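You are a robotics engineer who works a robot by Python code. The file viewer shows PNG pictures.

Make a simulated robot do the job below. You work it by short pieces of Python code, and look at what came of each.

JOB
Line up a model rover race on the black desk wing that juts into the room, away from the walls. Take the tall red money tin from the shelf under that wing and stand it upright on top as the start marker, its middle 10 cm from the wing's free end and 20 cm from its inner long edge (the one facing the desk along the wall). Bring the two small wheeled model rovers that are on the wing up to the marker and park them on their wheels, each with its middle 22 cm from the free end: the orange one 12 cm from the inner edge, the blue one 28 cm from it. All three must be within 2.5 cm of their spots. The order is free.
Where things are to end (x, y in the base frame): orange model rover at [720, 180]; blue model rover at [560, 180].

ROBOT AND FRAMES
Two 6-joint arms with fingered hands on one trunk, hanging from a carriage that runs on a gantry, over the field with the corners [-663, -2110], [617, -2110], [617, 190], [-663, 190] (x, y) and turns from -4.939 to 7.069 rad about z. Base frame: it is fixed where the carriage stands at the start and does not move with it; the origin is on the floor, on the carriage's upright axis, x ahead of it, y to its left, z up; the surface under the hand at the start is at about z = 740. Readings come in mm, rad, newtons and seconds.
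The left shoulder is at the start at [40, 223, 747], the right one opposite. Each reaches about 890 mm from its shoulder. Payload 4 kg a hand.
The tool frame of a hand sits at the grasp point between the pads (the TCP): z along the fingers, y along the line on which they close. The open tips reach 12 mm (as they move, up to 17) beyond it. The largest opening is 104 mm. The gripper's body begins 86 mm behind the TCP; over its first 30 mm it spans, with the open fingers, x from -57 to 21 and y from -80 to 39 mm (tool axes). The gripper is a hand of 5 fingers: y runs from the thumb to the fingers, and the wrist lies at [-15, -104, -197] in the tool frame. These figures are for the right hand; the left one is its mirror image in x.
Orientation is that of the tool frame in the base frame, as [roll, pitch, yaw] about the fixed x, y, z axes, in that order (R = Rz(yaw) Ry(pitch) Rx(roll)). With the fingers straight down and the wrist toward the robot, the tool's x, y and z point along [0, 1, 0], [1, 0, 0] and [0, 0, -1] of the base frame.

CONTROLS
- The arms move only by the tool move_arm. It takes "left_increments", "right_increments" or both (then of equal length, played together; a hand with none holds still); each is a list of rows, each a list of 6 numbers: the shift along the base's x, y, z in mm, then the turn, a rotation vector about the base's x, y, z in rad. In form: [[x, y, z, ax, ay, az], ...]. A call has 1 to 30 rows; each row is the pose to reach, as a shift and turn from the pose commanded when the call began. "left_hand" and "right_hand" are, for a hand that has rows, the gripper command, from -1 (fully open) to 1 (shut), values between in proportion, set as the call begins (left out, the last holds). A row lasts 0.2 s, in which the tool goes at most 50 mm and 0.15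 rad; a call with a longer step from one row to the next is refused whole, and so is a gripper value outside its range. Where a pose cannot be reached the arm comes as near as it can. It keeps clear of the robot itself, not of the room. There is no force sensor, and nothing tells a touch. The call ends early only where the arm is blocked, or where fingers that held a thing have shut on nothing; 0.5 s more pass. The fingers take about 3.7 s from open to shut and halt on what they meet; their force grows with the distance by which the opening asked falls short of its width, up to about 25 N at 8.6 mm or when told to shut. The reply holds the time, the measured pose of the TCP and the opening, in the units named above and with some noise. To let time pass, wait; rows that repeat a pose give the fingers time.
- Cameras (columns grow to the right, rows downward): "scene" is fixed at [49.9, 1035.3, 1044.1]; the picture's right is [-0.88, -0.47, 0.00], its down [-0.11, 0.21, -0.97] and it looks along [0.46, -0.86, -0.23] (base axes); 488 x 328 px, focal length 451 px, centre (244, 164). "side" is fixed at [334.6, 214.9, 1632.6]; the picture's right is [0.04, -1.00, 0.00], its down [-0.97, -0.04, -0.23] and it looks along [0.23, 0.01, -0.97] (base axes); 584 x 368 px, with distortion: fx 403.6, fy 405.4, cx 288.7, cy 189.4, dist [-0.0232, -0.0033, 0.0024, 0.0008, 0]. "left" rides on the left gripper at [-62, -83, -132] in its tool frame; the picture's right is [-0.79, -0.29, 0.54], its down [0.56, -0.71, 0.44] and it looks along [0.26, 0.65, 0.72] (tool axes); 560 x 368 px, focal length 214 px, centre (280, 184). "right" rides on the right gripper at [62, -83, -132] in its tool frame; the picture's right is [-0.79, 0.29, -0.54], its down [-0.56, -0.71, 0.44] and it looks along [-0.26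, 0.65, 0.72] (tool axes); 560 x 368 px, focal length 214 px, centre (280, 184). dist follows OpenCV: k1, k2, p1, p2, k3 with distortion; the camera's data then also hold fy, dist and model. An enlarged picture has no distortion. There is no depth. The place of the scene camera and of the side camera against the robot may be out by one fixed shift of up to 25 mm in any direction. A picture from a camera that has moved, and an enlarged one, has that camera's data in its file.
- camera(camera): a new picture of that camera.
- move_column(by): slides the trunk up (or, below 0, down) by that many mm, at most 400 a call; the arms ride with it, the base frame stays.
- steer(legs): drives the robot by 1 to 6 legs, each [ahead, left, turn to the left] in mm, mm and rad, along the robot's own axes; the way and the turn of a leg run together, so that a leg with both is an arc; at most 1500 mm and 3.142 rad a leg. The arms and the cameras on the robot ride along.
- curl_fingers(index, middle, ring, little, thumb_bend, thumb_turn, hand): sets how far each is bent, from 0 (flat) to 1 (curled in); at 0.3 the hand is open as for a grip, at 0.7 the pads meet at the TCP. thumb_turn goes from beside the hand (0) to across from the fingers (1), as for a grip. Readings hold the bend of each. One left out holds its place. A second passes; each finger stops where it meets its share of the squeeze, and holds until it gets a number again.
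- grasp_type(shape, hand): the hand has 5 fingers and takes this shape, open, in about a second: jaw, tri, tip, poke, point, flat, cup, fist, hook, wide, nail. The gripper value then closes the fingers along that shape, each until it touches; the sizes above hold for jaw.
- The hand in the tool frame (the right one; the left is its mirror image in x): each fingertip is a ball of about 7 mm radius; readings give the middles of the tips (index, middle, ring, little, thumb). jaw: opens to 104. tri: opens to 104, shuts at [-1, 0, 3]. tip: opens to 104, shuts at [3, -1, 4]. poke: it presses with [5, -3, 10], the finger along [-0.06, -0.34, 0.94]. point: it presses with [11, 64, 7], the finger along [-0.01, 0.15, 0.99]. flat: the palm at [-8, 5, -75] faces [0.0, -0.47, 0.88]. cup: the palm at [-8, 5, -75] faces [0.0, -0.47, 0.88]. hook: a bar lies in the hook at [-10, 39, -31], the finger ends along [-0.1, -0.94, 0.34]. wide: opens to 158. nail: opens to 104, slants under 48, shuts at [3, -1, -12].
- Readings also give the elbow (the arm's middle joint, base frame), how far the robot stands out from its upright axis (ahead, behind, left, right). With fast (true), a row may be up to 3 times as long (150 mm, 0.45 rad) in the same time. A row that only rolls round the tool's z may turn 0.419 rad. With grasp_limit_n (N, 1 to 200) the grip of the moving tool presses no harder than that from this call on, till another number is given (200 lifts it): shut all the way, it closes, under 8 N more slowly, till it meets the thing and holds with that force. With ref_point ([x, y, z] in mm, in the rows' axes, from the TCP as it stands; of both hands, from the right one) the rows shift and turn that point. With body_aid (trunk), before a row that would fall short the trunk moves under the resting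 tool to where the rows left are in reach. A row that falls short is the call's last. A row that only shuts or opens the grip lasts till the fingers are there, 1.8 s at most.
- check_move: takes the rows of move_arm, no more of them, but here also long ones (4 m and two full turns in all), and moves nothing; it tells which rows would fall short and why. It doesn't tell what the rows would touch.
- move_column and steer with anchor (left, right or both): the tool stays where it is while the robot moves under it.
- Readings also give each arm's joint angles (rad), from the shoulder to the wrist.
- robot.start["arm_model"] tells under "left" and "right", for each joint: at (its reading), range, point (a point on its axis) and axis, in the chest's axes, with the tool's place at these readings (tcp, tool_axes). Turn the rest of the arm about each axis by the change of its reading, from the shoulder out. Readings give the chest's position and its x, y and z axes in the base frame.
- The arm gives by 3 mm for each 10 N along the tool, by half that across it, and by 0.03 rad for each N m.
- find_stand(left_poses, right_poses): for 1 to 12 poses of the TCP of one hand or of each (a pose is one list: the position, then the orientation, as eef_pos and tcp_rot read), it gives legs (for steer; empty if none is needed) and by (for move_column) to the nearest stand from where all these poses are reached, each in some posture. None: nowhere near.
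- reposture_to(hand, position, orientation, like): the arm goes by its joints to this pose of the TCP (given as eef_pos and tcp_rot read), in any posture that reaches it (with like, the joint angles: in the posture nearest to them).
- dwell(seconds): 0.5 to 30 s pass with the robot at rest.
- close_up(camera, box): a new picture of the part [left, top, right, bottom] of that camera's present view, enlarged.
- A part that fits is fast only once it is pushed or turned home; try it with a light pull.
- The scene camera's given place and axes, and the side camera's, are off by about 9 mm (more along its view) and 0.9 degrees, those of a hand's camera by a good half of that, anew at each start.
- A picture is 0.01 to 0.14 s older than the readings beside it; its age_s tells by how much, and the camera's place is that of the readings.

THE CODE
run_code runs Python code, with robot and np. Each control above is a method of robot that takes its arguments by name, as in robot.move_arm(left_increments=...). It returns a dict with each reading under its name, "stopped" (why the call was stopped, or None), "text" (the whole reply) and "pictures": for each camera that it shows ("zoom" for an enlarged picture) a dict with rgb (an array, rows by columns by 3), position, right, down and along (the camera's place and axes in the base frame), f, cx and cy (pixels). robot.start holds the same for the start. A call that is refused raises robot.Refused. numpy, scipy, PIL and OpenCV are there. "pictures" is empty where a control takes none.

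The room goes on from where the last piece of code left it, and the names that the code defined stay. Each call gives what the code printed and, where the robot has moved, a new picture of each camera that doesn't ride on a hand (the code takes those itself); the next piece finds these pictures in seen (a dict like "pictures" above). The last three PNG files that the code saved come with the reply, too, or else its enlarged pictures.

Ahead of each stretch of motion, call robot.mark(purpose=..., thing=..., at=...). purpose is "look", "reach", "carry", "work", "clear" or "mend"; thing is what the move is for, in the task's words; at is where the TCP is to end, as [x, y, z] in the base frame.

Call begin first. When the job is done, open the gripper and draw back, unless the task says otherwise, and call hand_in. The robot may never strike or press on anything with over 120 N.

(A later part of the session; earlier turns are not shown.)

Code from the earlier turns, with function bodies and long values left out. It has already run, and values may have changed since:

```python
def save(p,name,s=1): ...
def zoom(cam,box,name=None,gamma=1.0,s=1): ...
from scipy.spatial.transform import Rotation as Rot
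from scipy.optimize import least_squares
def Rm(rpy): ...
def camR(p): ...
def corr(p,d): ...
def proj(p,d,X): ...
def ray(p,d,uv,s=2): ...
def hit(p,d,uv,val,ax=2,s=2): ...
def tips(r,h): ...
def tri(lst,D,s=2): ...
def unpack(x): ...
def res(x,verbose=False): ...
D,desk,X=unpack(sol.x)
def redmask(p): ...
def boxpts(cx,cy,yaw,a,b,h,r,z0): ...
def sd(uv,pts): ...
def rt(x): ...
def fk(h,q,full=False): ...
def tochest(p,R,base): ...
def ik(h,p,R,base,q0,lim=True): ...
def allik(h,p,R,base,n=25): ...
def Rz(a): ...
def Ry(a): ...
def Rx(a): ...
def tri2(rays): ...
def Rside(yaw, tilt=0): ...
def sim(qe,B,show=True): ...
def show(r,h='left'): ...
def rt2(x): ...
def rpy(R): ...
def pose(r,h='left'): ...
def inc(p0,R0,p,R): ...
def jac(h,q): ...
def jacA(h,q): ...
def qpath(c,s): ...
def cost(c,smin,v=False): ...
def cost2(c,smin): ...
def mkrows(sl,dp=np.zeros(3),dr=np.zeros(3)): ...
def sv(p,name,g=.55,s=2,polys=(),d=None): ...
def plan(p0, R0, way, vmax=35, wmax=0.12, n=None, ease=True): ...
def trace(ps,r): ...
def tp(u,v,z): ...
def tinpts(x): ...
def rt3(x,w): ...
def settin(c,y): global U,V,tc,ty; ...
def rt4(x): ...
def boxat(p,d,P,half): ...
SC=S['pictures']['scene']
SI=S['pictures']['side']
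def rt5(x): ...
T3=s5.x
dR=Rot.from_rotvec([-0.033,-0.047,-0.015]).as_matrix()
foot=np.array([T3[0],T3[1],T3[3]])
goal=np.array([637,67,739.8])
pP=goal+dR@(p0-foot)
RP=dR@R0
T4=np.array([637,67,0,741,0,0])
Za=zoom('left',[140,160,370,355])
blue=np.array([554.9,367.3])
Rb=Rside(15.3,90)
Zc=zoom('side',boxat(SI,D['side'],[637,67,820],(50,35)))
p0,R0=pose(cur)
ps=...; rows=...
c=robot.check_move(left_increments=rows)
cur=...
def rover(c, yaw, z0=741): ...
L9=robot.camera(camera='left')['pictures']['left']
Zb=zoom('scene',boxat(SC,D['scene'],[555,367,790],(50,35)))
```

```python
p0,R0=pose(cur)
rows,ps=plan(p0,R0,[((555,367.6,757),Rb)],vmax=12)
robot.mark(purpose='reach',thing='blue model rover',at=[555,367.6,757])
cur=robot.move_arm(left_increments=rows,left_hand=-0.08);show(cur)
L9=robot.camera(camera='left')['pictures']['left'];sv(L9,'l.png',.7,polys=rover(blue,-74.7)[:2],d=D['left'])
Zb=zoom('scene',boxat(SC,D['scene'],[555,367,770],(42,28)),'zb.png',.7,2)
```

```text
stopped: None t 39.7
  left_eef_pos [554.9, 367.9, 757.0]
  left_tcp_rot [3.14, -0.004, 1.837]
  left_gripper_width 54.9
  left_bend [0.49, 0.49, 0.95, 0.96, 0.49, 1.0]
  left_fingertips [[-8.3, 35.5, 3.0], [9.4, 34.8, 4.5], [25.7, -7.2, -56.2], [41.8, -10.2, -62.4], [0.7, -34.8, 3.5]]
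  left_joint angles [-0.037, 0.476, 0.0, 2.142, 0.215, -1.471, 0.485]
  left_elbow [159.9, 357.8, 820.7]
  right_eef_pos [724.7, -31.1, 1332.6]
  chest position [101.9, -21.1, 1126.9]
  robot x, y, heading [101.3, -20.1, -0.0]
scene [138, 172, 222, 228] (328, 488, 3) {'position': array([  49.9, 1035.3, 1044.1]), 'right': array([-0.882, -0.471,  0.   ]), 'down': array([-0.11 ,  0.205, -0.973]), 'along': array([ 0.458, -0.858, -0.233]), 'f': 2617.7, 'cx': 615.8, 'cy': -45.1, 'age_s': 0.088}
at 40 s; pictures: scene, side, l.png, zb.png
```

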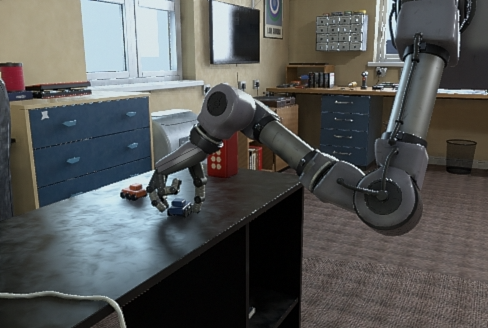

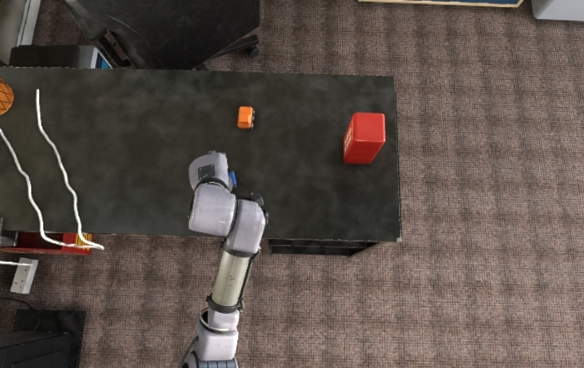

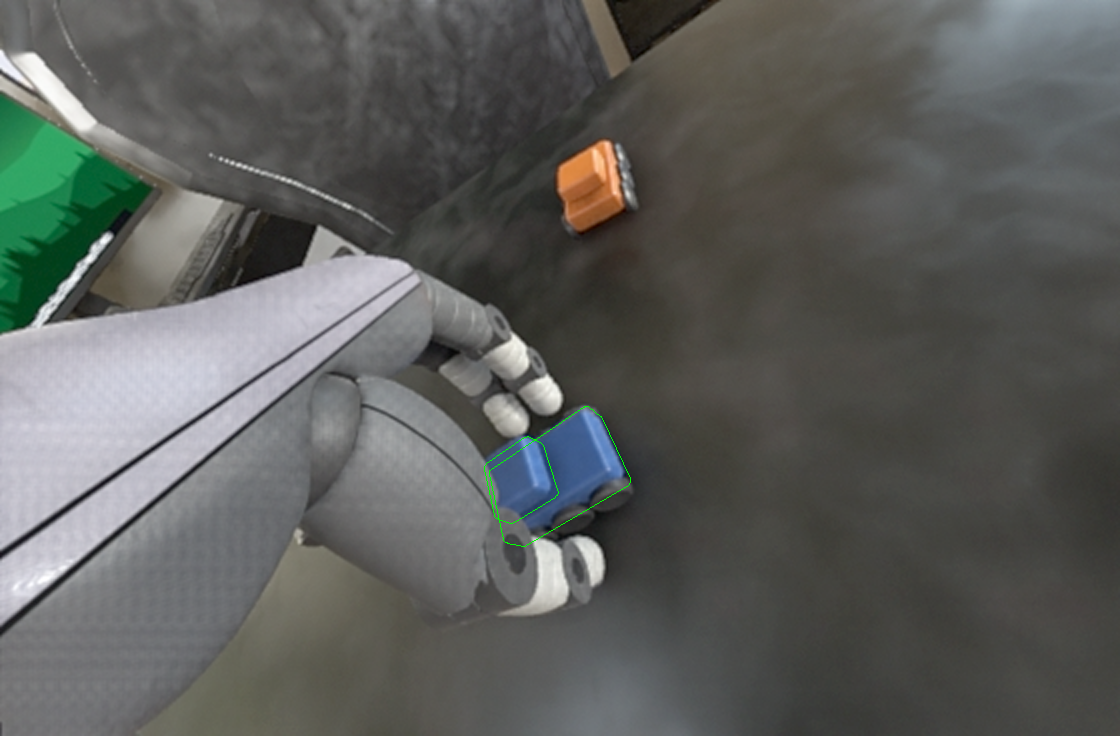

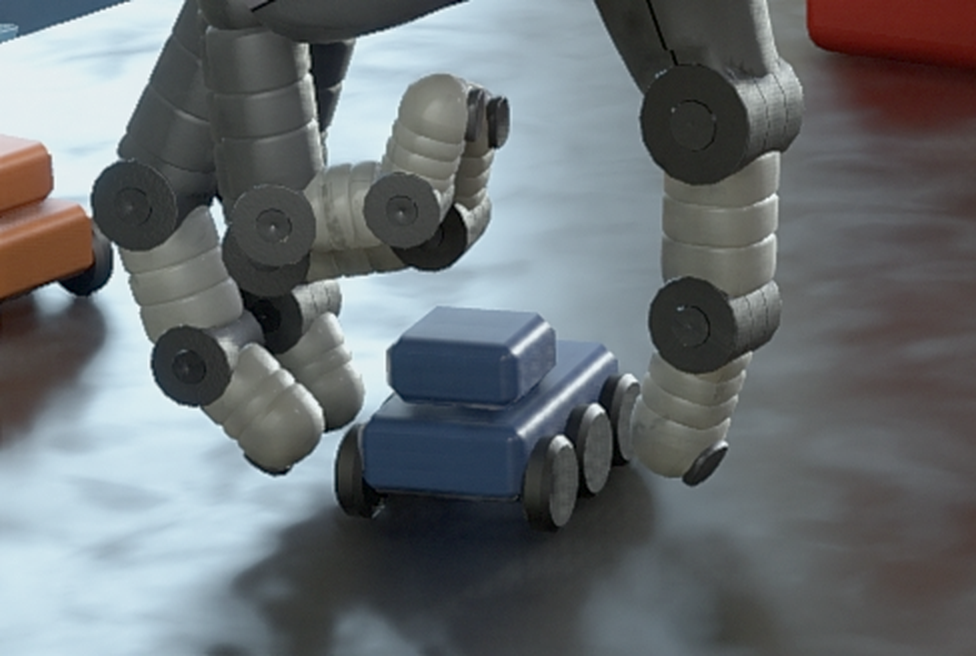

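```python
cur=robot.move_arm(left_increments=[[0,0,-2.5,0,0,0],[0,0,-2.5,0,0,0]],left_hand=1,grasp_limit_n=9);show(cur)
L9=robot.camera(camera='left')['pictures']['left'];sv(L9,'l.png',.7,polys=rover(blue,-74.7)[:2],d=D['left'])
Zb=zoom('scene',boxat(SC,D['scene'],[555,367,770],(42,28)),'zb.png',.7,2)
```

```text
stopped: None t 40.6
  left_eef_pos [554.0, 369.1, 755.0]
  left_tcp_rot [3.14, -0.002, 1.837]
  left_gripper_width 35.7
  left_bend [0.57, 0.57, 0.95, 0.96, 0.55, 1.0]
  left_fingertips [[-7.8, 24.1, 3.2], [10.1, 24.6, 3.7], [25.0, -7.5, -56.1], [41.8, -10.2, -62.4], [-0.6, -26.8, 3.0]]
  left_joint angles [-0.038, 0.473, 0.0, 2.136, 0.211, -1.464, 0.482]
  left_elbow [160.3, 359.5, 817.9]
  right_eef_pos [724.7, -31.1, 1332.6]
  chest position [101.9, -21.1, 1126.9]
  robot x, y, heading [101.3, -20.2, -0.0]
scene [138, 172, 222, 228] (328, 488, 3) {'position': array([  49.9, 1035.3, 1044.1]), 'right': array([-0.882, -0.471,  0.   ]), 'down': array([-0.11 ,  0.205, -0.973]), 'along': array([ 0.458, -0.858, -0.233]), 'f': 2617.7, 'cx': 615.8, 'cy': -45.1, 'age_s': 0.091}
at 41 s; pictures: scene, side, l.png, zb.png
```

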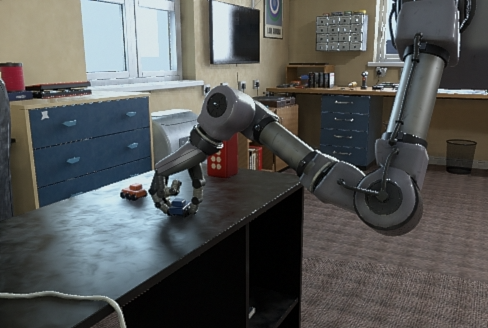

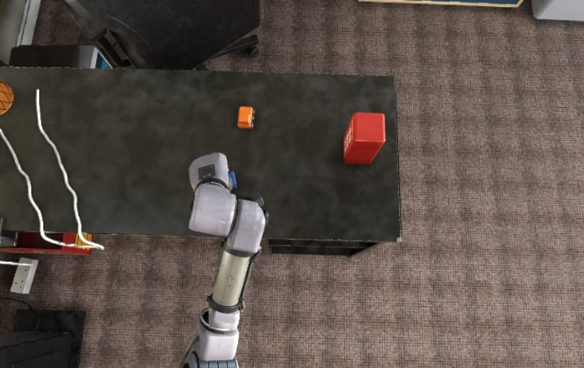

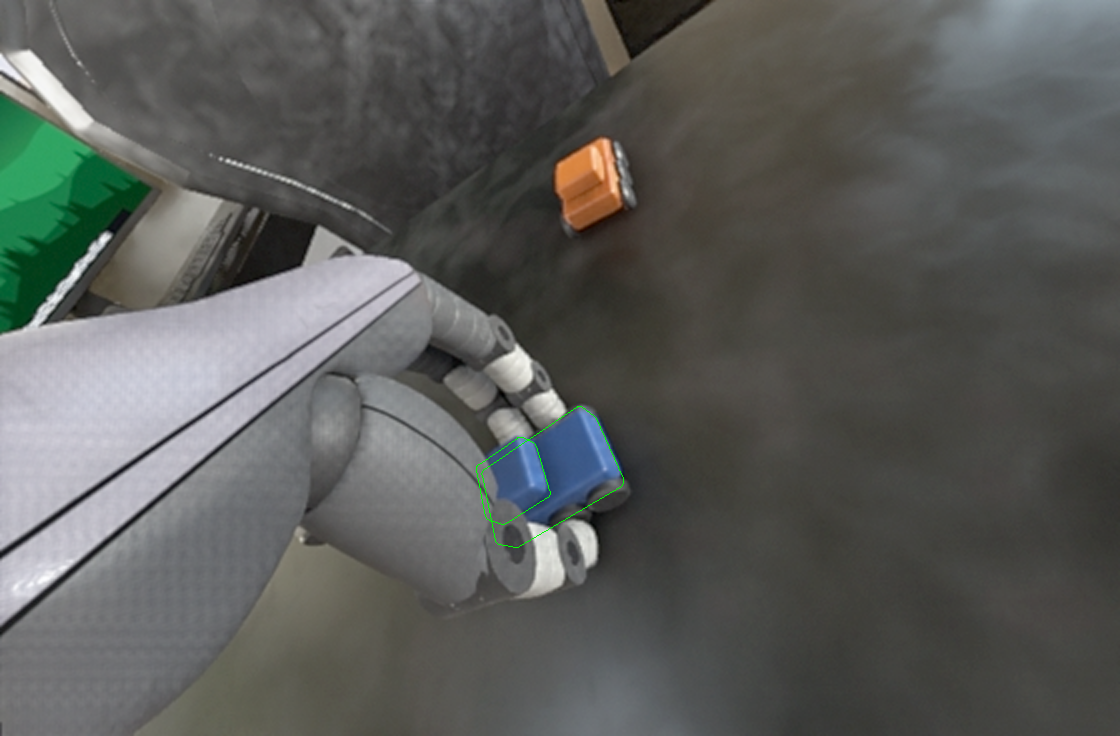

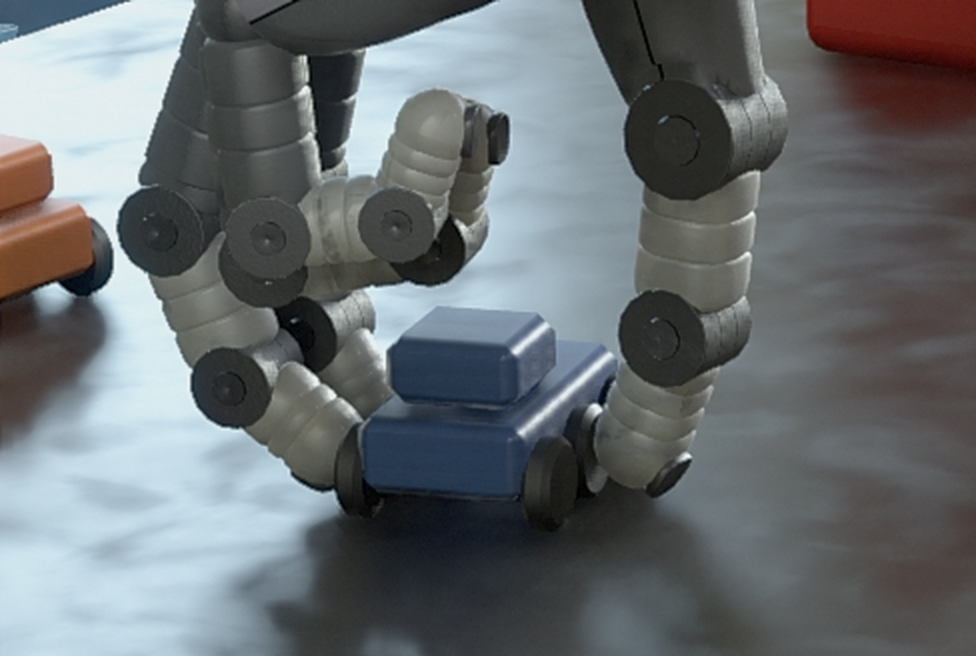

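```python
p0,R0=np.array([554.8,368.2,754.7]),Rb
Rt=Rside(0,90);pt=np.array([557.8,186,754.8])
rows,ps=plan(p0,R0,[((554.8,366,770),Rb),((555.5,325,784),Rside(12,90)),((557,228,784),Rside(3,90)),(pt+[0,2,14],Rt),(pt,Rt)],vmax=26,wmax=0.1)
trace(ps,cur);c=robot.check_move(left_increments=rows);print(len(rows),c['text'])
if c['text'].startswith('every row'):
    robot.mark(purpose='carry',thing='blue model rover',at=pt.tolist())
    cur=robot.move_arm(left_increments=rows);show(cur)
    L9=robot.camera(camera='left')['pictures']['left'];sv(L9,'l.png',.7,polys=rover([557.5,186],-90)[:2],d=D['left'])
    Zb=zoom('scene',boxat(SC,D['scene'],[557,186,770],(42,28)));sv(Zb,'zb.png',.7,polys=rover([557.5,186],-90)[1:4],d=D['scene'])
```

```text
[555. 367. 765.] [-0.03  0.49  0.    2.16  0.23 -1.49  0.5 ] 0.0 [164. 364. 823.] [450. 355. 962.]
[555. 354. 778.] [ 0.01  0.44  0.    2.19  0.21 -1.56  0.46] 0.0 [175. 350. 816.] [450. 343. 976.]
[555. 329. 784.] [ 0.05  0.33  0.    2.22  0.14 -1.63  0.36] 0.0 [187. 313. 803.] [450. 322. 981.]
[556. 303. 784.] [ 0.07  0.2   0.    2.22  0.07 -1.66  0.26] 0.0 [197. 272. 793.] [450. 300. 981.]
[556. 278. 784.] [ 0.09  0.08  0.    2.22 -0.01 -1.68  0.15] 0.0 [204. 231. 788.] [450. 279. 981.]
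[557. 252. 784.] [ 0.11 -0.03  0.    2.22 -0.08 -1.69  0.05] 0.0 [210. 190. 788.] [451. 258. 981.]
[557. 226. 784.] [ 0.12 -0.15  0.    2.21 -0.16 -1.68 -0.05] 0.0 [214. 150. 793.] [452. 237. 981.]
[557. 204. 780.] [ 0.12 -0.25  0.    2.2  -0.23 -1.65 -0.13] 0.0 [212. 118. 799.] [452. 218. 977.]
[558. 190. 771.] [ 0.11 -0.31  0.    2.17 -0.26 -1.61 -0.17] 0.0 [207.  98. 804.] [453. 205. 968.]
[558. 186. 760.] [ 0.09 -0.32  0.    2.15 -0.27 -1.57 -0.17] 0.0 [200.  95. 803.] [453. 202. 958.]
[558. 186. 755.] [ 0.07 -0.31  0.    2.14 -0.26 -1.55 -0.17] 0.0 [197.  96. 803.] [453. 202. 952.]
11 left hand would fall short: row 8, 9, 10, 11 (row 8: the arm would meet the robot's body; short by 13.0 mm and 0.017 rad; the last pose is in reach with the trunk moved by 200.0 mm; with body_aid the robot looks for a place from which the rows are in reach)
left fingertips at the last pose, as now bent (base frame): [[581.0, 178.0, 750.0], [581.0, 196.0, 750.0], [549.0, 212.0, 810.0], [547.0, 228.0, 816.0], [530.0, 186.0, 751.0]]
at 41 s; pictures: scene, side
```

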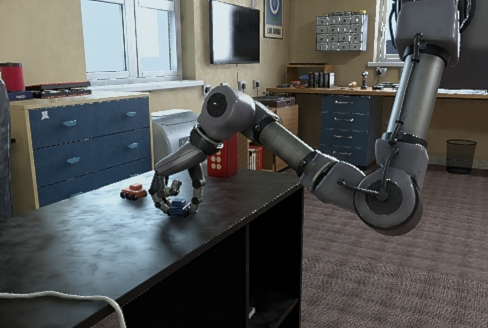

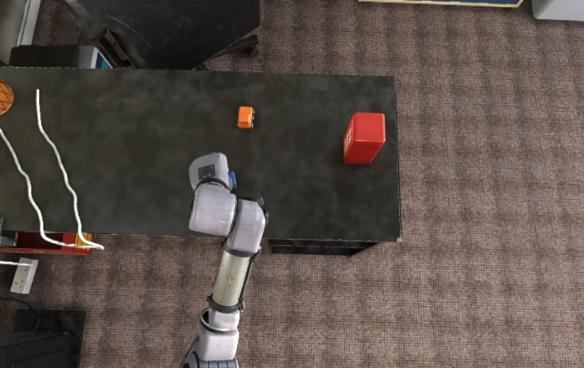

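```python
B2=[102,-71,1127,0]
for nm,p,R in [('bt',pt,Rt),('or',(708,329,758),Rside(-4,90)),('ort',(717.5,186,758),Rside(-90,90)),('ortup',(717.5,190,800),Rside(-90,90))]:
    q,e=ik('left',p,R,B2,[0.3,0,0,1.2,0,-0.8,0]);print(nm,q,round(e,3))
rows,ps=plan(p0,R0,[((554.8,366,772),Rb),((555.3,352,783),Rside(14,90))],vmax=20,wmax=0.1)
robot.mark(purpose='carry',thing='blue model rover',at=pt.tolist())
cur=robot.move_arm(left_increments=rows);show(cur)
if cur['stopped'] is None and cur['left_gripper_width']>30:
    cur=robot.steer(legs=[[0,-50,0]]);show(cur)
p0,R0=pose(cur)
Zb=zoom('scene',boxat(SC,D['scene'],p0,(42,28)),'zb.png',.7,2)
L9=robot.camera(camera='left')['pictures']['left'];sv(L9,'l.png',.7)
```

```text
bt [ 0.064 -0.07   0.     2.175 -0.059 -1.592 -0.04 ] 0.0
or [ 0.463  0.365  0.     1.543  0.41  -1.364 -0.075] 0.0
ort [ 0.881  0.164  0.     0.972  0.783 -1.856 -1.47 ] 0.0
ortup [ 0.905  0.179  0.     1.061  0.819 -1.943 -1.393] 0.0
stopped: None t 42.1
  left_eef_pos [556.2, 351.3, 782.4]
  left_tcp_rot [-3.141, 0.0, 1.815]
  left_gripper_width 26.7
  left_bend [0.61, 0.61, 1.0, 1.0, 0.59, 1.0]
  left_fingertips [[-7.2, 19.5, 3.7], [9.7, 19.2, 4.5], [26.5, -6.3, -64.6], [43.5, -9.2, -70.4], [-0.1, -21.9, 3.6]]
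  left_joint angles [0.023, 0.431, 0.0, 2.197, 0.206, -1.585, 0.445]
  left_elbow [177.4, 344.9, 814.8]
  right_eef_pos [724.8, -31.3, 1332.7]
  chest position [102.0, -21.2, 1126.9]
  robot x, y, heading [101.3, -20.2, -0.0]
scene [142, 163, 226, 219] (328, 488, 3) {'position': array([  49.9, 1035.3, 1044.1]), 'right': array([-0.882, -0.471,  0.   ]), 'down': array([-0.11 ,  0.205, -0.973]), 'along': array([ 0.458, -0.858, -0.233]), 'f': 2617.7, 'cx': 592.6, 'cy': 7.1, 'age_s': 0.064}
at 42 s; pictures: scene, side, zb.png, l.png
```

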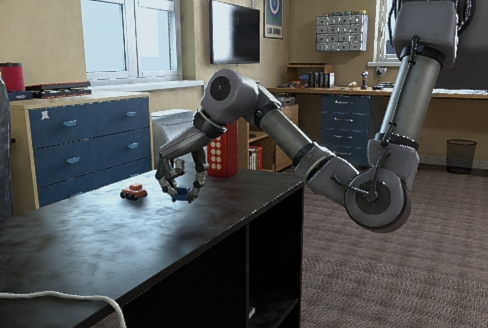

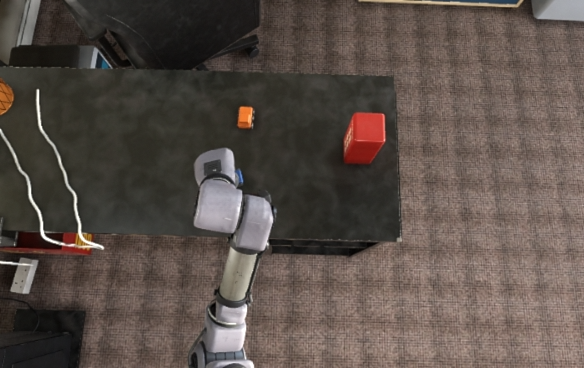

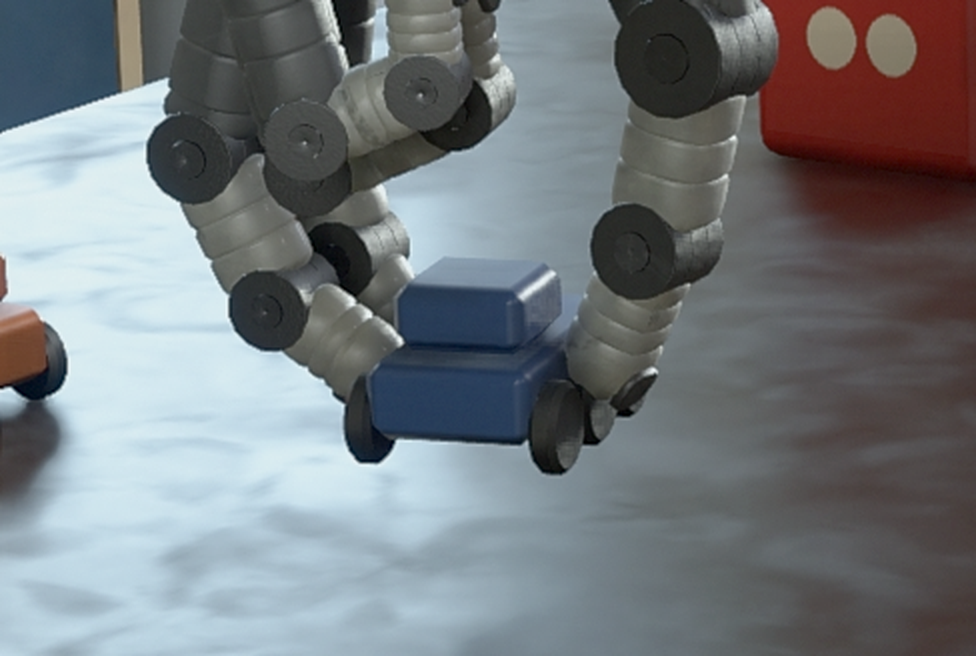

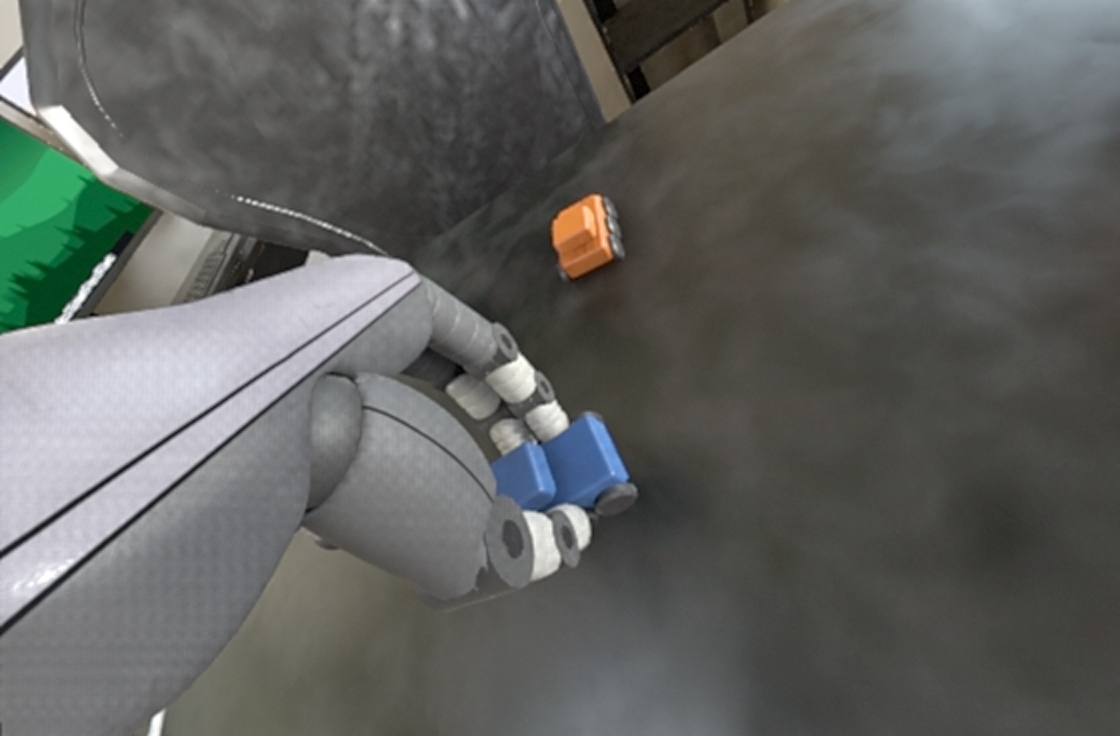

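```python
Za=zoom('left',[225,185,345,285],'za.png',.7,2)
Zc=zoom('side',boxat(SI,D['side'],p0,(40,28)),'zc.png',.7,2)
RC=robot.camera(camera='right')['pictures']['right'];print(proj(RC,D['right'],p0))
```

```text
left [225, 185, 345, 285] (368, 560, 3) {'position': array([491.4, 271.9, 913.7]), 'right': array([-0.09 , -0.834, -0.545]), 'down': array([-0.821,  0.371, -0.433]), 'along': array([ 0.564,  0.408, -0.718]), 'f': 785.9, 'cx': 261.6, 'cy': -3.7, 'age_s': 0.089}
side [189, 149, 269, 205] (372, 584, 3) {'position': array([ 334.6,  214.9, 1632.6]), 'right': array([ 0.04 , -0.999,  0.   ]), 'down': array([-0.973, -0.039, -0.227]), 'along': array([ 0.227,  0.009, -0.974]), 'f': 2686.2, 'cx': 690.3, 'cy': 268.6, 'age_s': 0.09}
[[-107.254  292.662]]
at 42 s; pictures: za.png, zc.png
```

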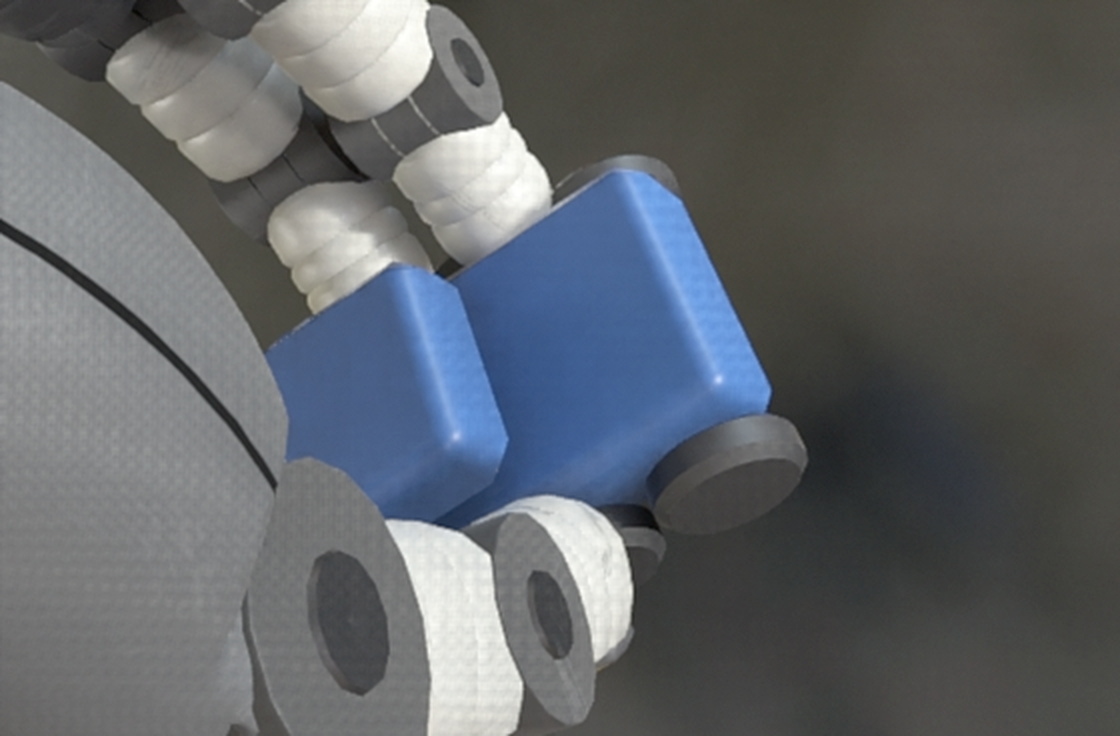

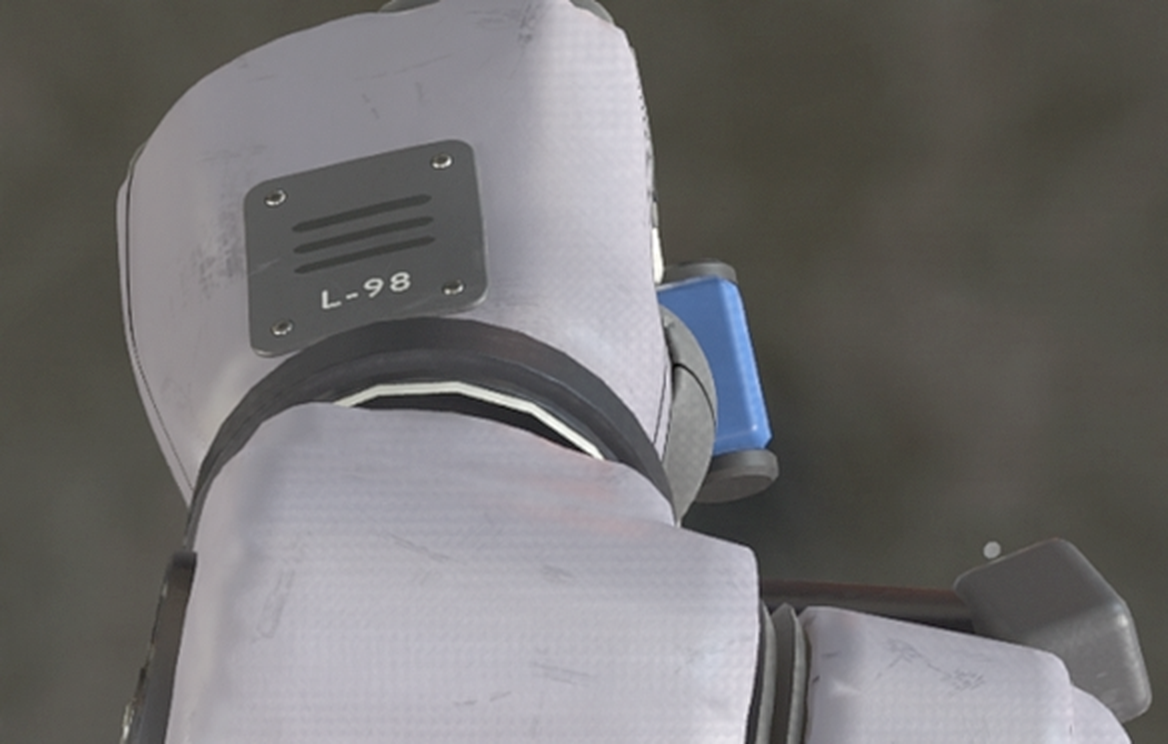

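```python
def fitrover(ob,x0):
    def f(x):
        R=Rot.from_rotvec([x[4],x[5],0]).as_matrix()@Rz(x[3]);r=[]
        for c,p,uv,m in ob:
            P=R@np.array(m)+x[:3];r+=list((proj(p,D[c],P)[0]-np.array(uv)/2)/p['f']*np.linalg.norm(P-p['position']))
        return r
    s=least_squares(f,x0);print(s.x[:3],np.degrees(s.x[3:]),s.fun);return s.x
xb=fitrover([('scene',Zb,(564,428),(-17.2,-19,8.6)),('scene',Zb,(602,399),(0,-19,8.6)),('left',Za,(731,496),(17.2,-19,8.6)),('side',Zc,(733,487),(17.2,-19,8.6)),('scene',Zb,(480,273),(-8.3,0,31.3)),('scene',Zb,(370,418),(-17.2,16.8,8.6))],[556,350,763,-1.3,0,0])
print(p0);relb=R0.T@(xb[:3]-p0);print(relb)
cur=robot.steer(legs=[[0,-50,0]]);show(cur)
Za2=zoom('left',[225,185,345,285],'za.png',.7,2)
```

```text
[554.985 350.735 764.51 ] [-75.573  -0.16    0.071] [ 0.64   0.058  0.213 -0.122  0.433  0.608 -0.139 -0.519 -0.714  0.567 -0.374 -0.691]
[556.2 351.3 782.4]
[-0.254 -1.305 17.891]
stopped: None t 43.2
  left_eef_pos [554.8, 301.3, 782.5]
  left_tcp_rot [-3.141, -0.002, 1.816]
  left_gripper_width 26.7
  left_bend [0.61, 0.61, 1.0, 1.0, 0.59, 1.0]
  left_fingertips [[-7.2, 19.5, 3.7], [9.7, 19.2, 4.5], [26.6, -4.1, -66.4], [43.0, -6.5, -70.8], [-0.1, -21.9, 3.6]]
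  left_joint angles [0.021, 0.435, 0.0, 2.199, 0.209, -1.583, 0.449]
  left_elbow [178.5, 295.7, 814.5]
  right_eef_pos [724.4, -81.4, 1332.2]
  chest position [101.9, -71.7, 1126.4]
  robot x, y, heading [103.0, -70.8, -0.001]
left [225, 185, 345, 285] (368, 560, 3) {'position': array([491.3, 220.5, 915.3]), 'right': array([-0.091, -0.834, -0.545]), 'down': array([-0.821,  0.373, -0.433]), 'along': array([ 0.564,  0.408, -0.718]), 'f': 785.9, 'cx': 261.6, 'cy': -3.7, 'age_s': 0.073}
at 43 s; pictures: scene, side, za.png
```

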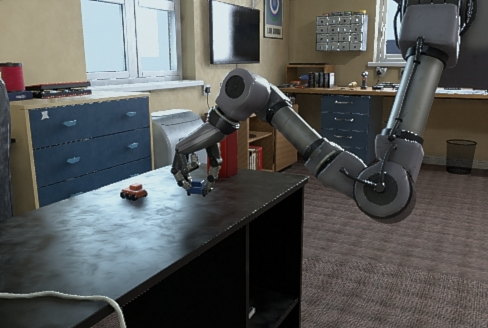

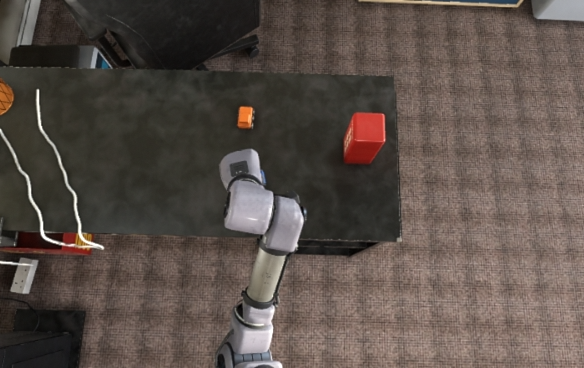

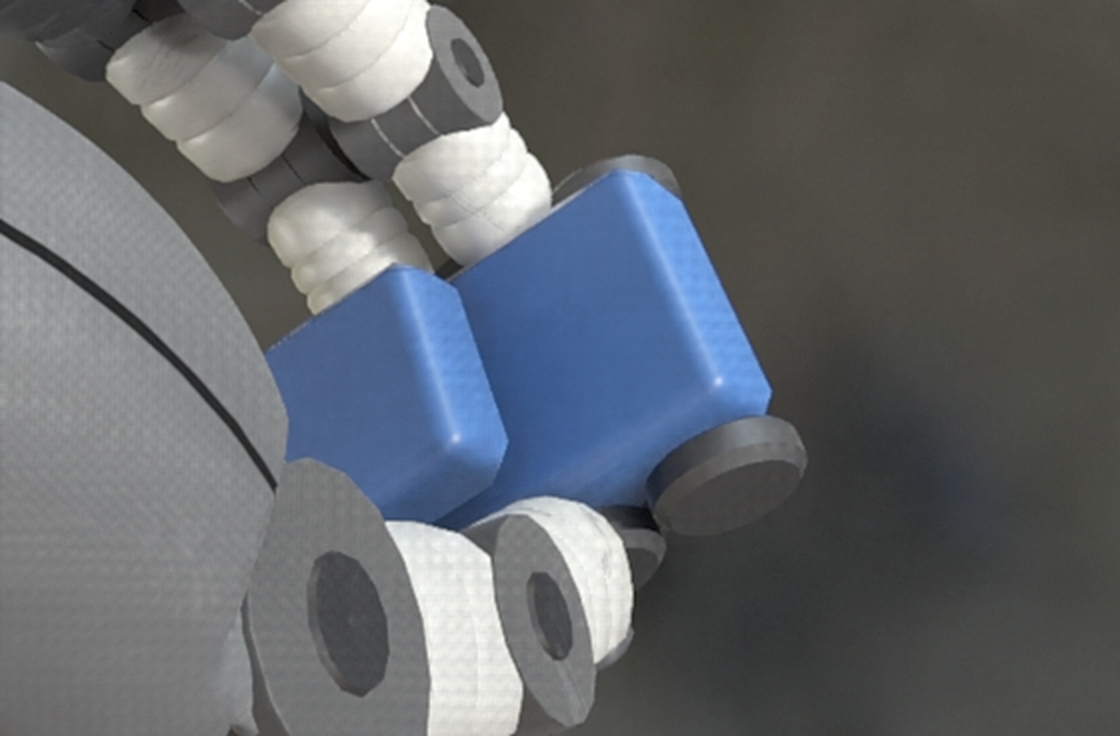

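```python
p0,R0=pose(cur)
Rt=Rside(-0.4,90);pt=np.array([557.5,186,740.7])-Rt@relb
rows,ps=plan(p0,R0,[((557.5,228,782),Rside(3,90)),(pt+[0,3,13],Rt),(pt,Rt)],vmax=22,wmax=0.1)
c=robot.check_move(left_increments=rows);print(len(rows),pt,c['text'])
if c['text'].startswith('every row'):
    robot.mark(purpose='carry',thing='blue model rover',at=pt.tolist())
    cur=robot.move_arm(left_increments=rows);show(cur)
    L9=robot.camera(camera='left')['pictures']['left'];sv(L9,'l.png',.7,polys=rover([557.5,186],-90)[:2],d=D['left'])
    Zb=zoom('scene',boxat(SC,D['scene'],[557,186,770],(42,28)));sv(Zb,'zb.png',.7,polys=rover([557.5,186],-90)[1:4],d=D['scene'])
```

```text
9 [558.807 186.245 758.591] every row is in reach
left fingertips at the last pose, as now bent (base frame): [[578.0, 179.0, 754.0], [578.0, 196.0, 754.0], [555.0, 213.0, 824.0], [553.0, 229.0, 829.0], [537.0, 186.0, 755.0]]
stopped: None t 45.3
  left_eef_pos [559.9, 185.9, 759.5]
  left_tcp_rot [-3.137, -0.002, 1.564]
  left_gripper_width 26.6
  left_bend [0.61, 0.62, 1.0, 1.0, 0.59, 1.0]
  left_fingertips [[-7.2, 19.5, 3.7], [10.2, 19.0, 2.9], [26.6, -4.1, -66.4], [43.0, -6.5, -70.8], [-0.1, -21.9, 3.6]]
  left_joint angles [0.079, -0.065, 0.0, 2.176, -0.054, -1.611, -0.044]
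  left_elbow [198.8, 128.3, 787.8]
  right_eef_pos [724.4, -81.6, 1332.4]
  chest position [102.0, -71.8, 1126.5]
  robot x, y, heading [103.0, -71.0, -0.001]
scene [184, 150, 268, 206] (328, 488, 3) {'position': array([  49.9, 1035.3, 1044.1]), 'right': array([-0.882, -0.471,  0.   ]), 'down': array([-0.11 ,  0.205, -0.973]), 'along': array([ 0.458, -0.858, -0.233]), 'f': 2617.7, 'cx': 348.6, 'cy': 82.7, 'age_s': 0.092}
at 45 s; pictures: scene, side, l.png, zb.png
```

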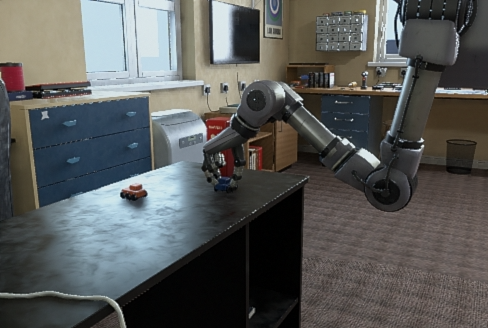

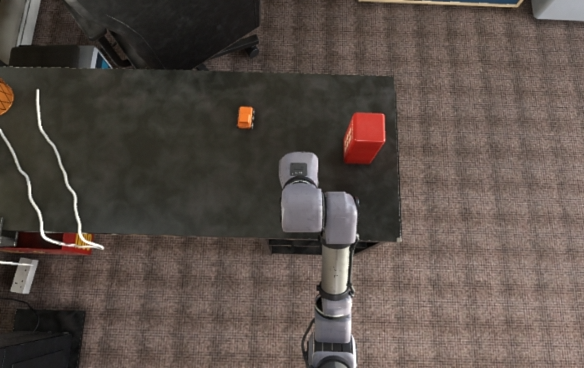

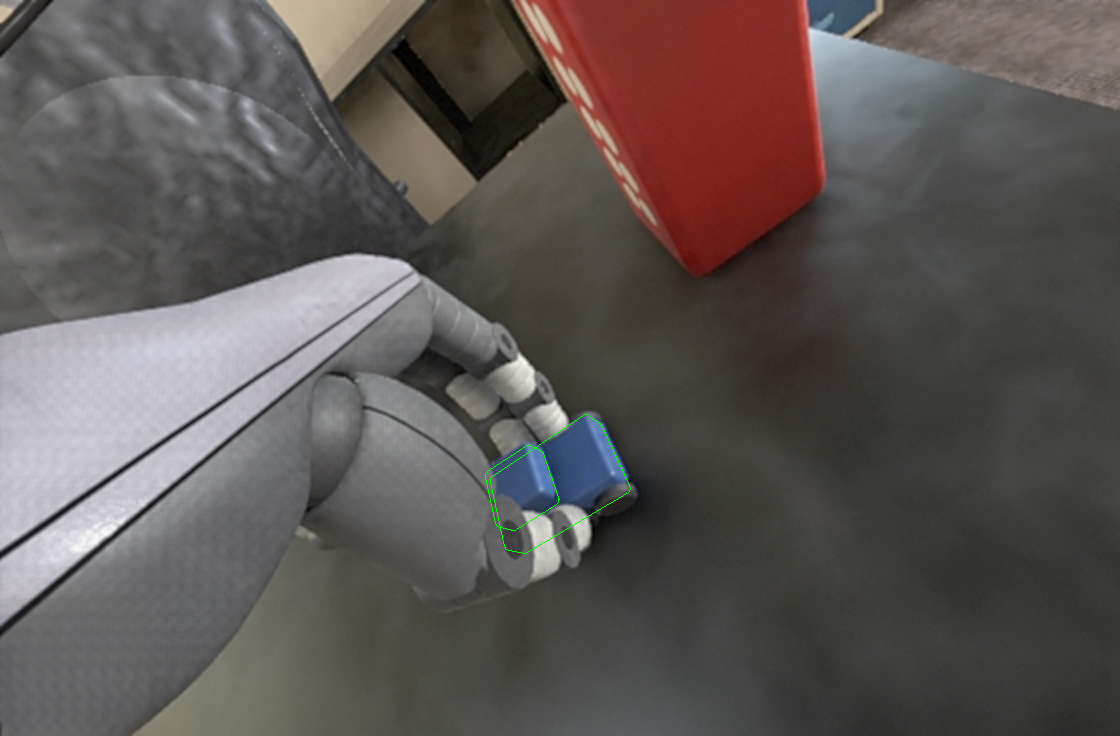

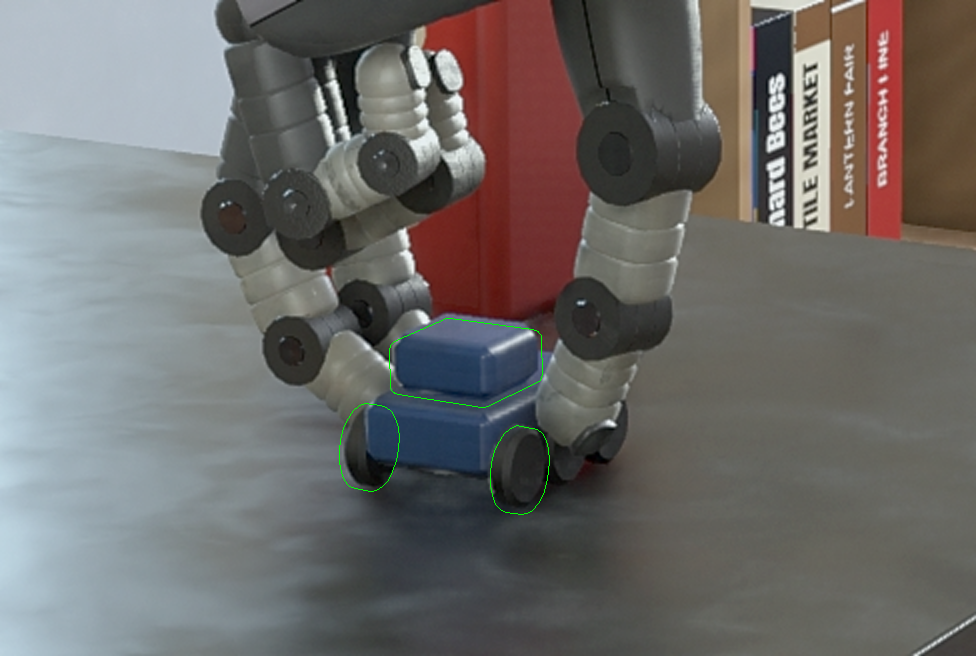

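```python
orange=np.array([708.3,329.2]);Ro=Rside(-3.7,90);Rot90=Rside(-90,90)
p0,R0=pose(cur)
print(robot.check_move(left_increments=[inc(p0,R0,*w) for w in [((559,188,800),Rt),((708,329,800),Ro),((708,329,758),Ro),((708,325,783),Ro),((713,260,783),Rside(-47,90)),((717.5,190,783),Rot90),((717.5,186,758),Rot90),((717.5,190,800),Rot90)]])['text'])
robot.mark(purpose='clear',thing='blue model rover',at=cur['left_eef_pos'])
cur=robot.move_arm(left_increments=[[0,0,0,0,0,0]],left_hand=0.03);show(cur)
if cur['left_gripper_width']>44:
    p0,R0=pose(cur)
    rows,ps=plan(p0,R0,[(p0+[0,0,34],Rt),((590,218,812),Rside(-1,90)),((670,296,812),Ro),((708.3,329.2,797),Ro)],vmax=32,wmax=0.1)
    robot.mark(purpose='reach',thing='orange model rover',at=[708.3,329.2,758])
    cur=robot.move_arm(left_increments=rows,left_hand=-0.38);show(cur)
L9=robot.camera(camera='left')['pictures']['left'];sv(L9,'l.png',.7,polys=rover(orange,-3.7)[:2],d=D['left'])
Zb=zoom('scene',[100,150,250,215]);sv(Zb,'zb.png',.7,polys=rover(orange,-3.7)[1:2]+rover([557.5,186],-90)[1:4],d=D['scene'])
```

```text
every row is in reach
left fingertips at the last pose, as now bent (base frame): [[710.0, 171.0, 795.0], [727.0, 171.0, 796.0], [744.0, 194.0, 865.0], [760.0, 197.0, 870.0], [717.0, 212.0, 796.0]]
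stopped: None t 46.9
  left_eef_pos [558.9, 185.1, 757.5]
  left_tcp_rot [-3.137, -0.002, 1.564]
  left_gripper_width 50.1
  left_bend [0.51, 0.51, 0.95, 0.96, 0.5, 1.0]
  left_fingertips [[-8.3, 31.7, 3.8], [10.2, 31.6, 3.5], [26.2, -6.7, -56.3], [41.9, -9.3, -62.2], [0.9, -32.8, 2.4]]
  left_joint angles [0.077, -0.065, 0.0, 2.175, -0.052, -1.609, -0.044]
  left_elbow [197.9, 128.2, 788.0]
  right_eef_pos [724.4, -81.6, 1332.4]
  chest position [101.9, -71.8, 1126.4]
  robot x, y, heading [103.0, -71.0, -0.001]
stopped: None t 49.5
  left_eef_pos [708.9, 331.1, 797.5]
  left_tcp_rot [3.137, 0.007, 1.51]
  left_gripper_width 70.1
  left_bend [0.43, 0.43, 0.95, 0.96, 0.43, 0.99]
  left_fingertips [[-9.4, 42.3, 3.9], [10.5, 42.3, 4.8], [26.2, -6.7, -56.3], [41.9, -9.3, -62.2], [0.0, -44.3, 3.3]]
  left_joint angles [0.504, 0.393, 0.0, 1.604, 0.433, -1.456, -0.038]
  left_elbow [320.0, 283.3, 862.5]
  right_eef_pos [724.4, -81.5, 1332.3]
  chest position [101.9, -71.8, 1126.4]
  robot x, y, heading [103.0, -71.0, -0.001]
scene [100, 150, 250, 215] (328, 488, 3) {'position': array([  49.9, 1035.3, 1044.1]), 'right': array([-0.882, -0.471,  0.   ]), 'down': array([-0.11 ,  0.205, -0.973]), 'along': array([ 0.458, -0.858, -0.233]), 'f': 1465.9, 'cx': 468.5, 'cy': 103.8, 'age_s': 0.074}
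at 50 s; pictures: scene, side, l.png, zb.png
```

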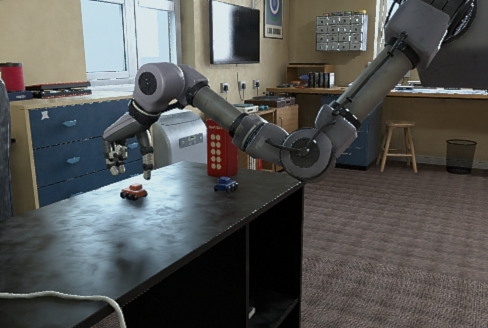

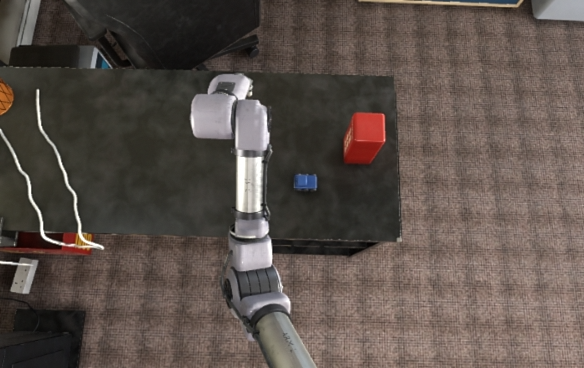

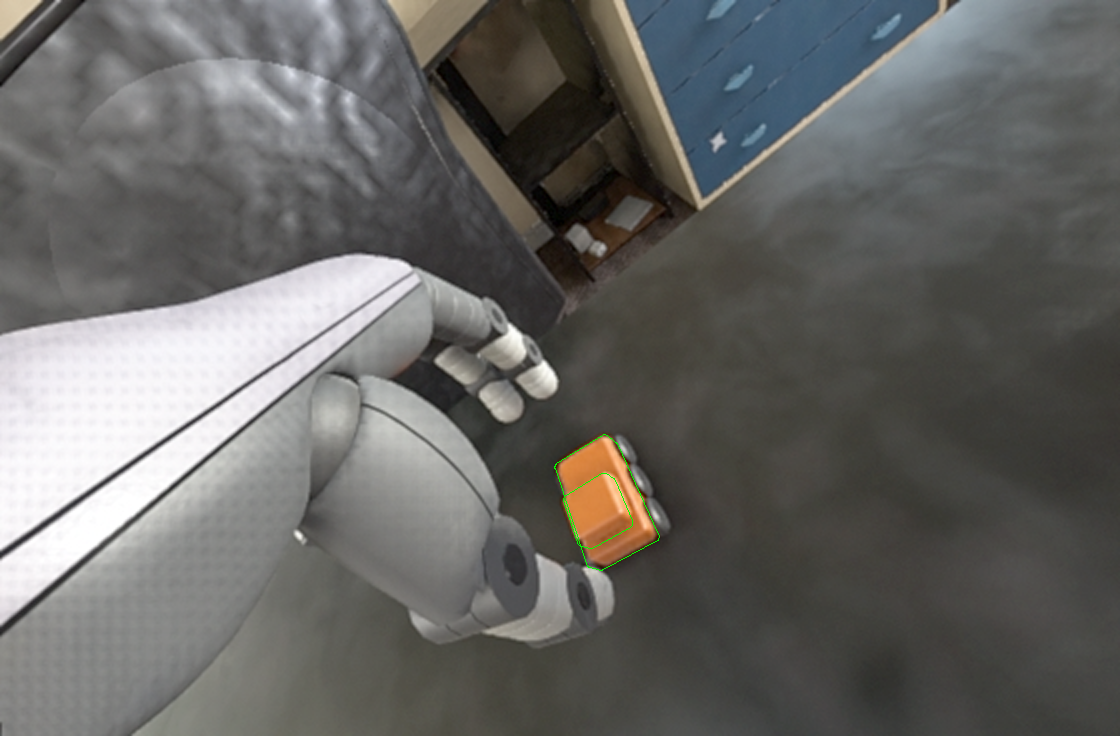

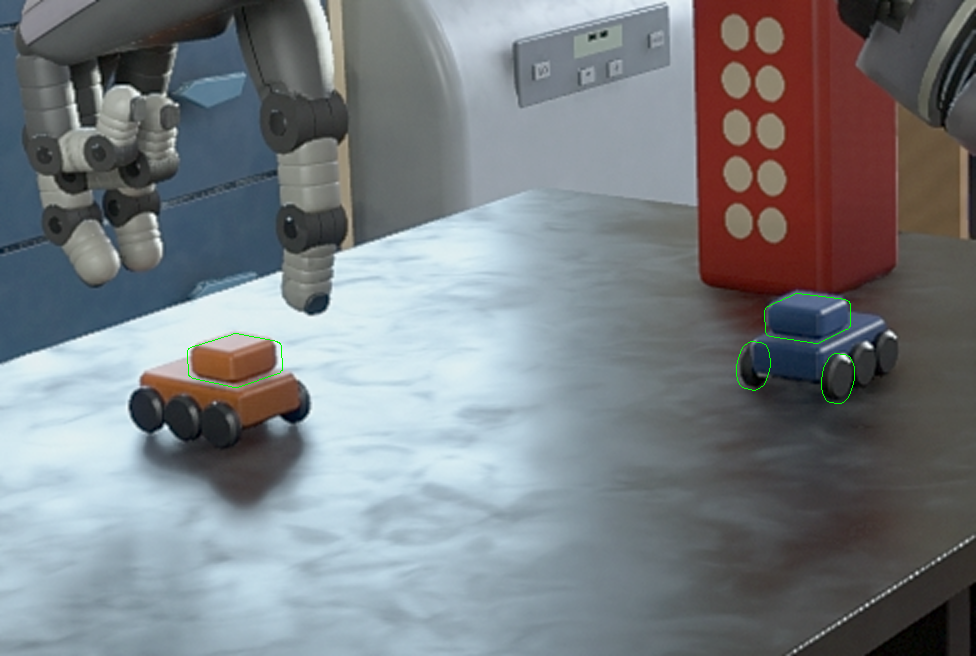

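```python
p0,R0=pose(cur);p0=(p0+ps[-1][0])/2
pg=np.array([709.2,329,757.5])
rows,ps=plan(p0,R0,[(pg,Ro)],vmax=14)
cur=robot.move_arm(left_increments=rows);show(cur)
L9=robot.camera(camera='left')['pictures']['left']
a=L9['rgb'].astype(float);m=(a[...,0]>120)&(a[...,0]>1.35*a[...,1])&(a[...,1]>1.3*a[...,2]);m[:170]=False
cen=np.argwhere(m).mean(0)[::-1];ex=proj(L9,D['left'],np.array([*orange,762]))[0];print(cen,ex,m.sum())
if np.linalg.norm(cen-ex)<10 and cur['stopped'] is None:
    cur=robot.move_arm(left_increments=[[0,0,0,0,0,0]],left_hand=1,grasp_limit_n=9);show(cur)
L9=robot.camera(camera='left')['pictures']['left'];sv(L9,'l.png',.7,polys=rover(orange,-3.7)[:2],d=D['left'])
Zb=zoom('scene',boxat(SC,D['scene'],[708,329,770],(42,28)),'zb.png',.7,2)
```

```text
stopped: None t 51.0
  left_eef_pos [710.3, 328.4, 758.1]
  left_tcp_rot [-3.142, -0.004, 1.5]
  left_gripper_width 70.1
  left_bend [0.43, 0.43, 0.95, 0.96, 0.43, 0.99]
  left_fingertips [[-9.4, 42.3, 3.9], [10.5, 42.3, 4.8], [26.2, -6.7, -56.3], [41.9, -9.3, -62.2], [0.0, -44.3, 3.3]]
  left_joint angles [0.468, 0.365, 0.0, 1.538, 0.407, -1.361, -0.077]
  left_elbow [313.2, 275.2, 852.5]
  right_eef_pos [724.4, -81.6, 1332.3]
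  chest position [101.9, -71.8, 1126.4]
  robot x, y, heading [103.0, -71.0, -0.001]
[275.29  237.797] [272.751 238.372] 2219
stopped: None t 52.9
  left_eef_pos [710.4, 328.5, 758.4]
  left_tcp_rot [-3.142, -0.004, 1.5]
  left_gripper_width 44.9
  left_bend [0.53, 0.53, 0.99, 0.99, 0.52, 1.0]
  left_fingertips [[-7.3, 28.7, 3.3], [10.2, 29.1, 3.7], [25.7, -7.3, -61.3], [41.6, -9.9, -66.0], [-0.4, -31.4, 2.8]]
  left_joint angles [0.468, 0.365, 0.0, 1.538, 0.407, -1.361, -0.077]
  left_elbow [313.2, 275.2, 852.5]
  right_eef_pos [724.4, -81.6, 1332.3]
  chest position [102.0, -71.8, 1126.4]
  robot x, y, heading [103.0, -71.0, -0.001]
scene [91, 157, 175, 213] (328, 488, 3) {'position': array([  49.9, 1035.3, 1044.1]), 'right': array([-0.882, -0.471,  0.   ]), 'down': array([-0.11 ,  0.205, -0.973]), 'along': array([ 0.458, -0.858, -0.233]), 'f': 2617.7, 'cx': 888.9, 'cy': 42.0, 'age_s': 0.086}
at 53 s; pictures: scene, side, l.png, zb.png
```

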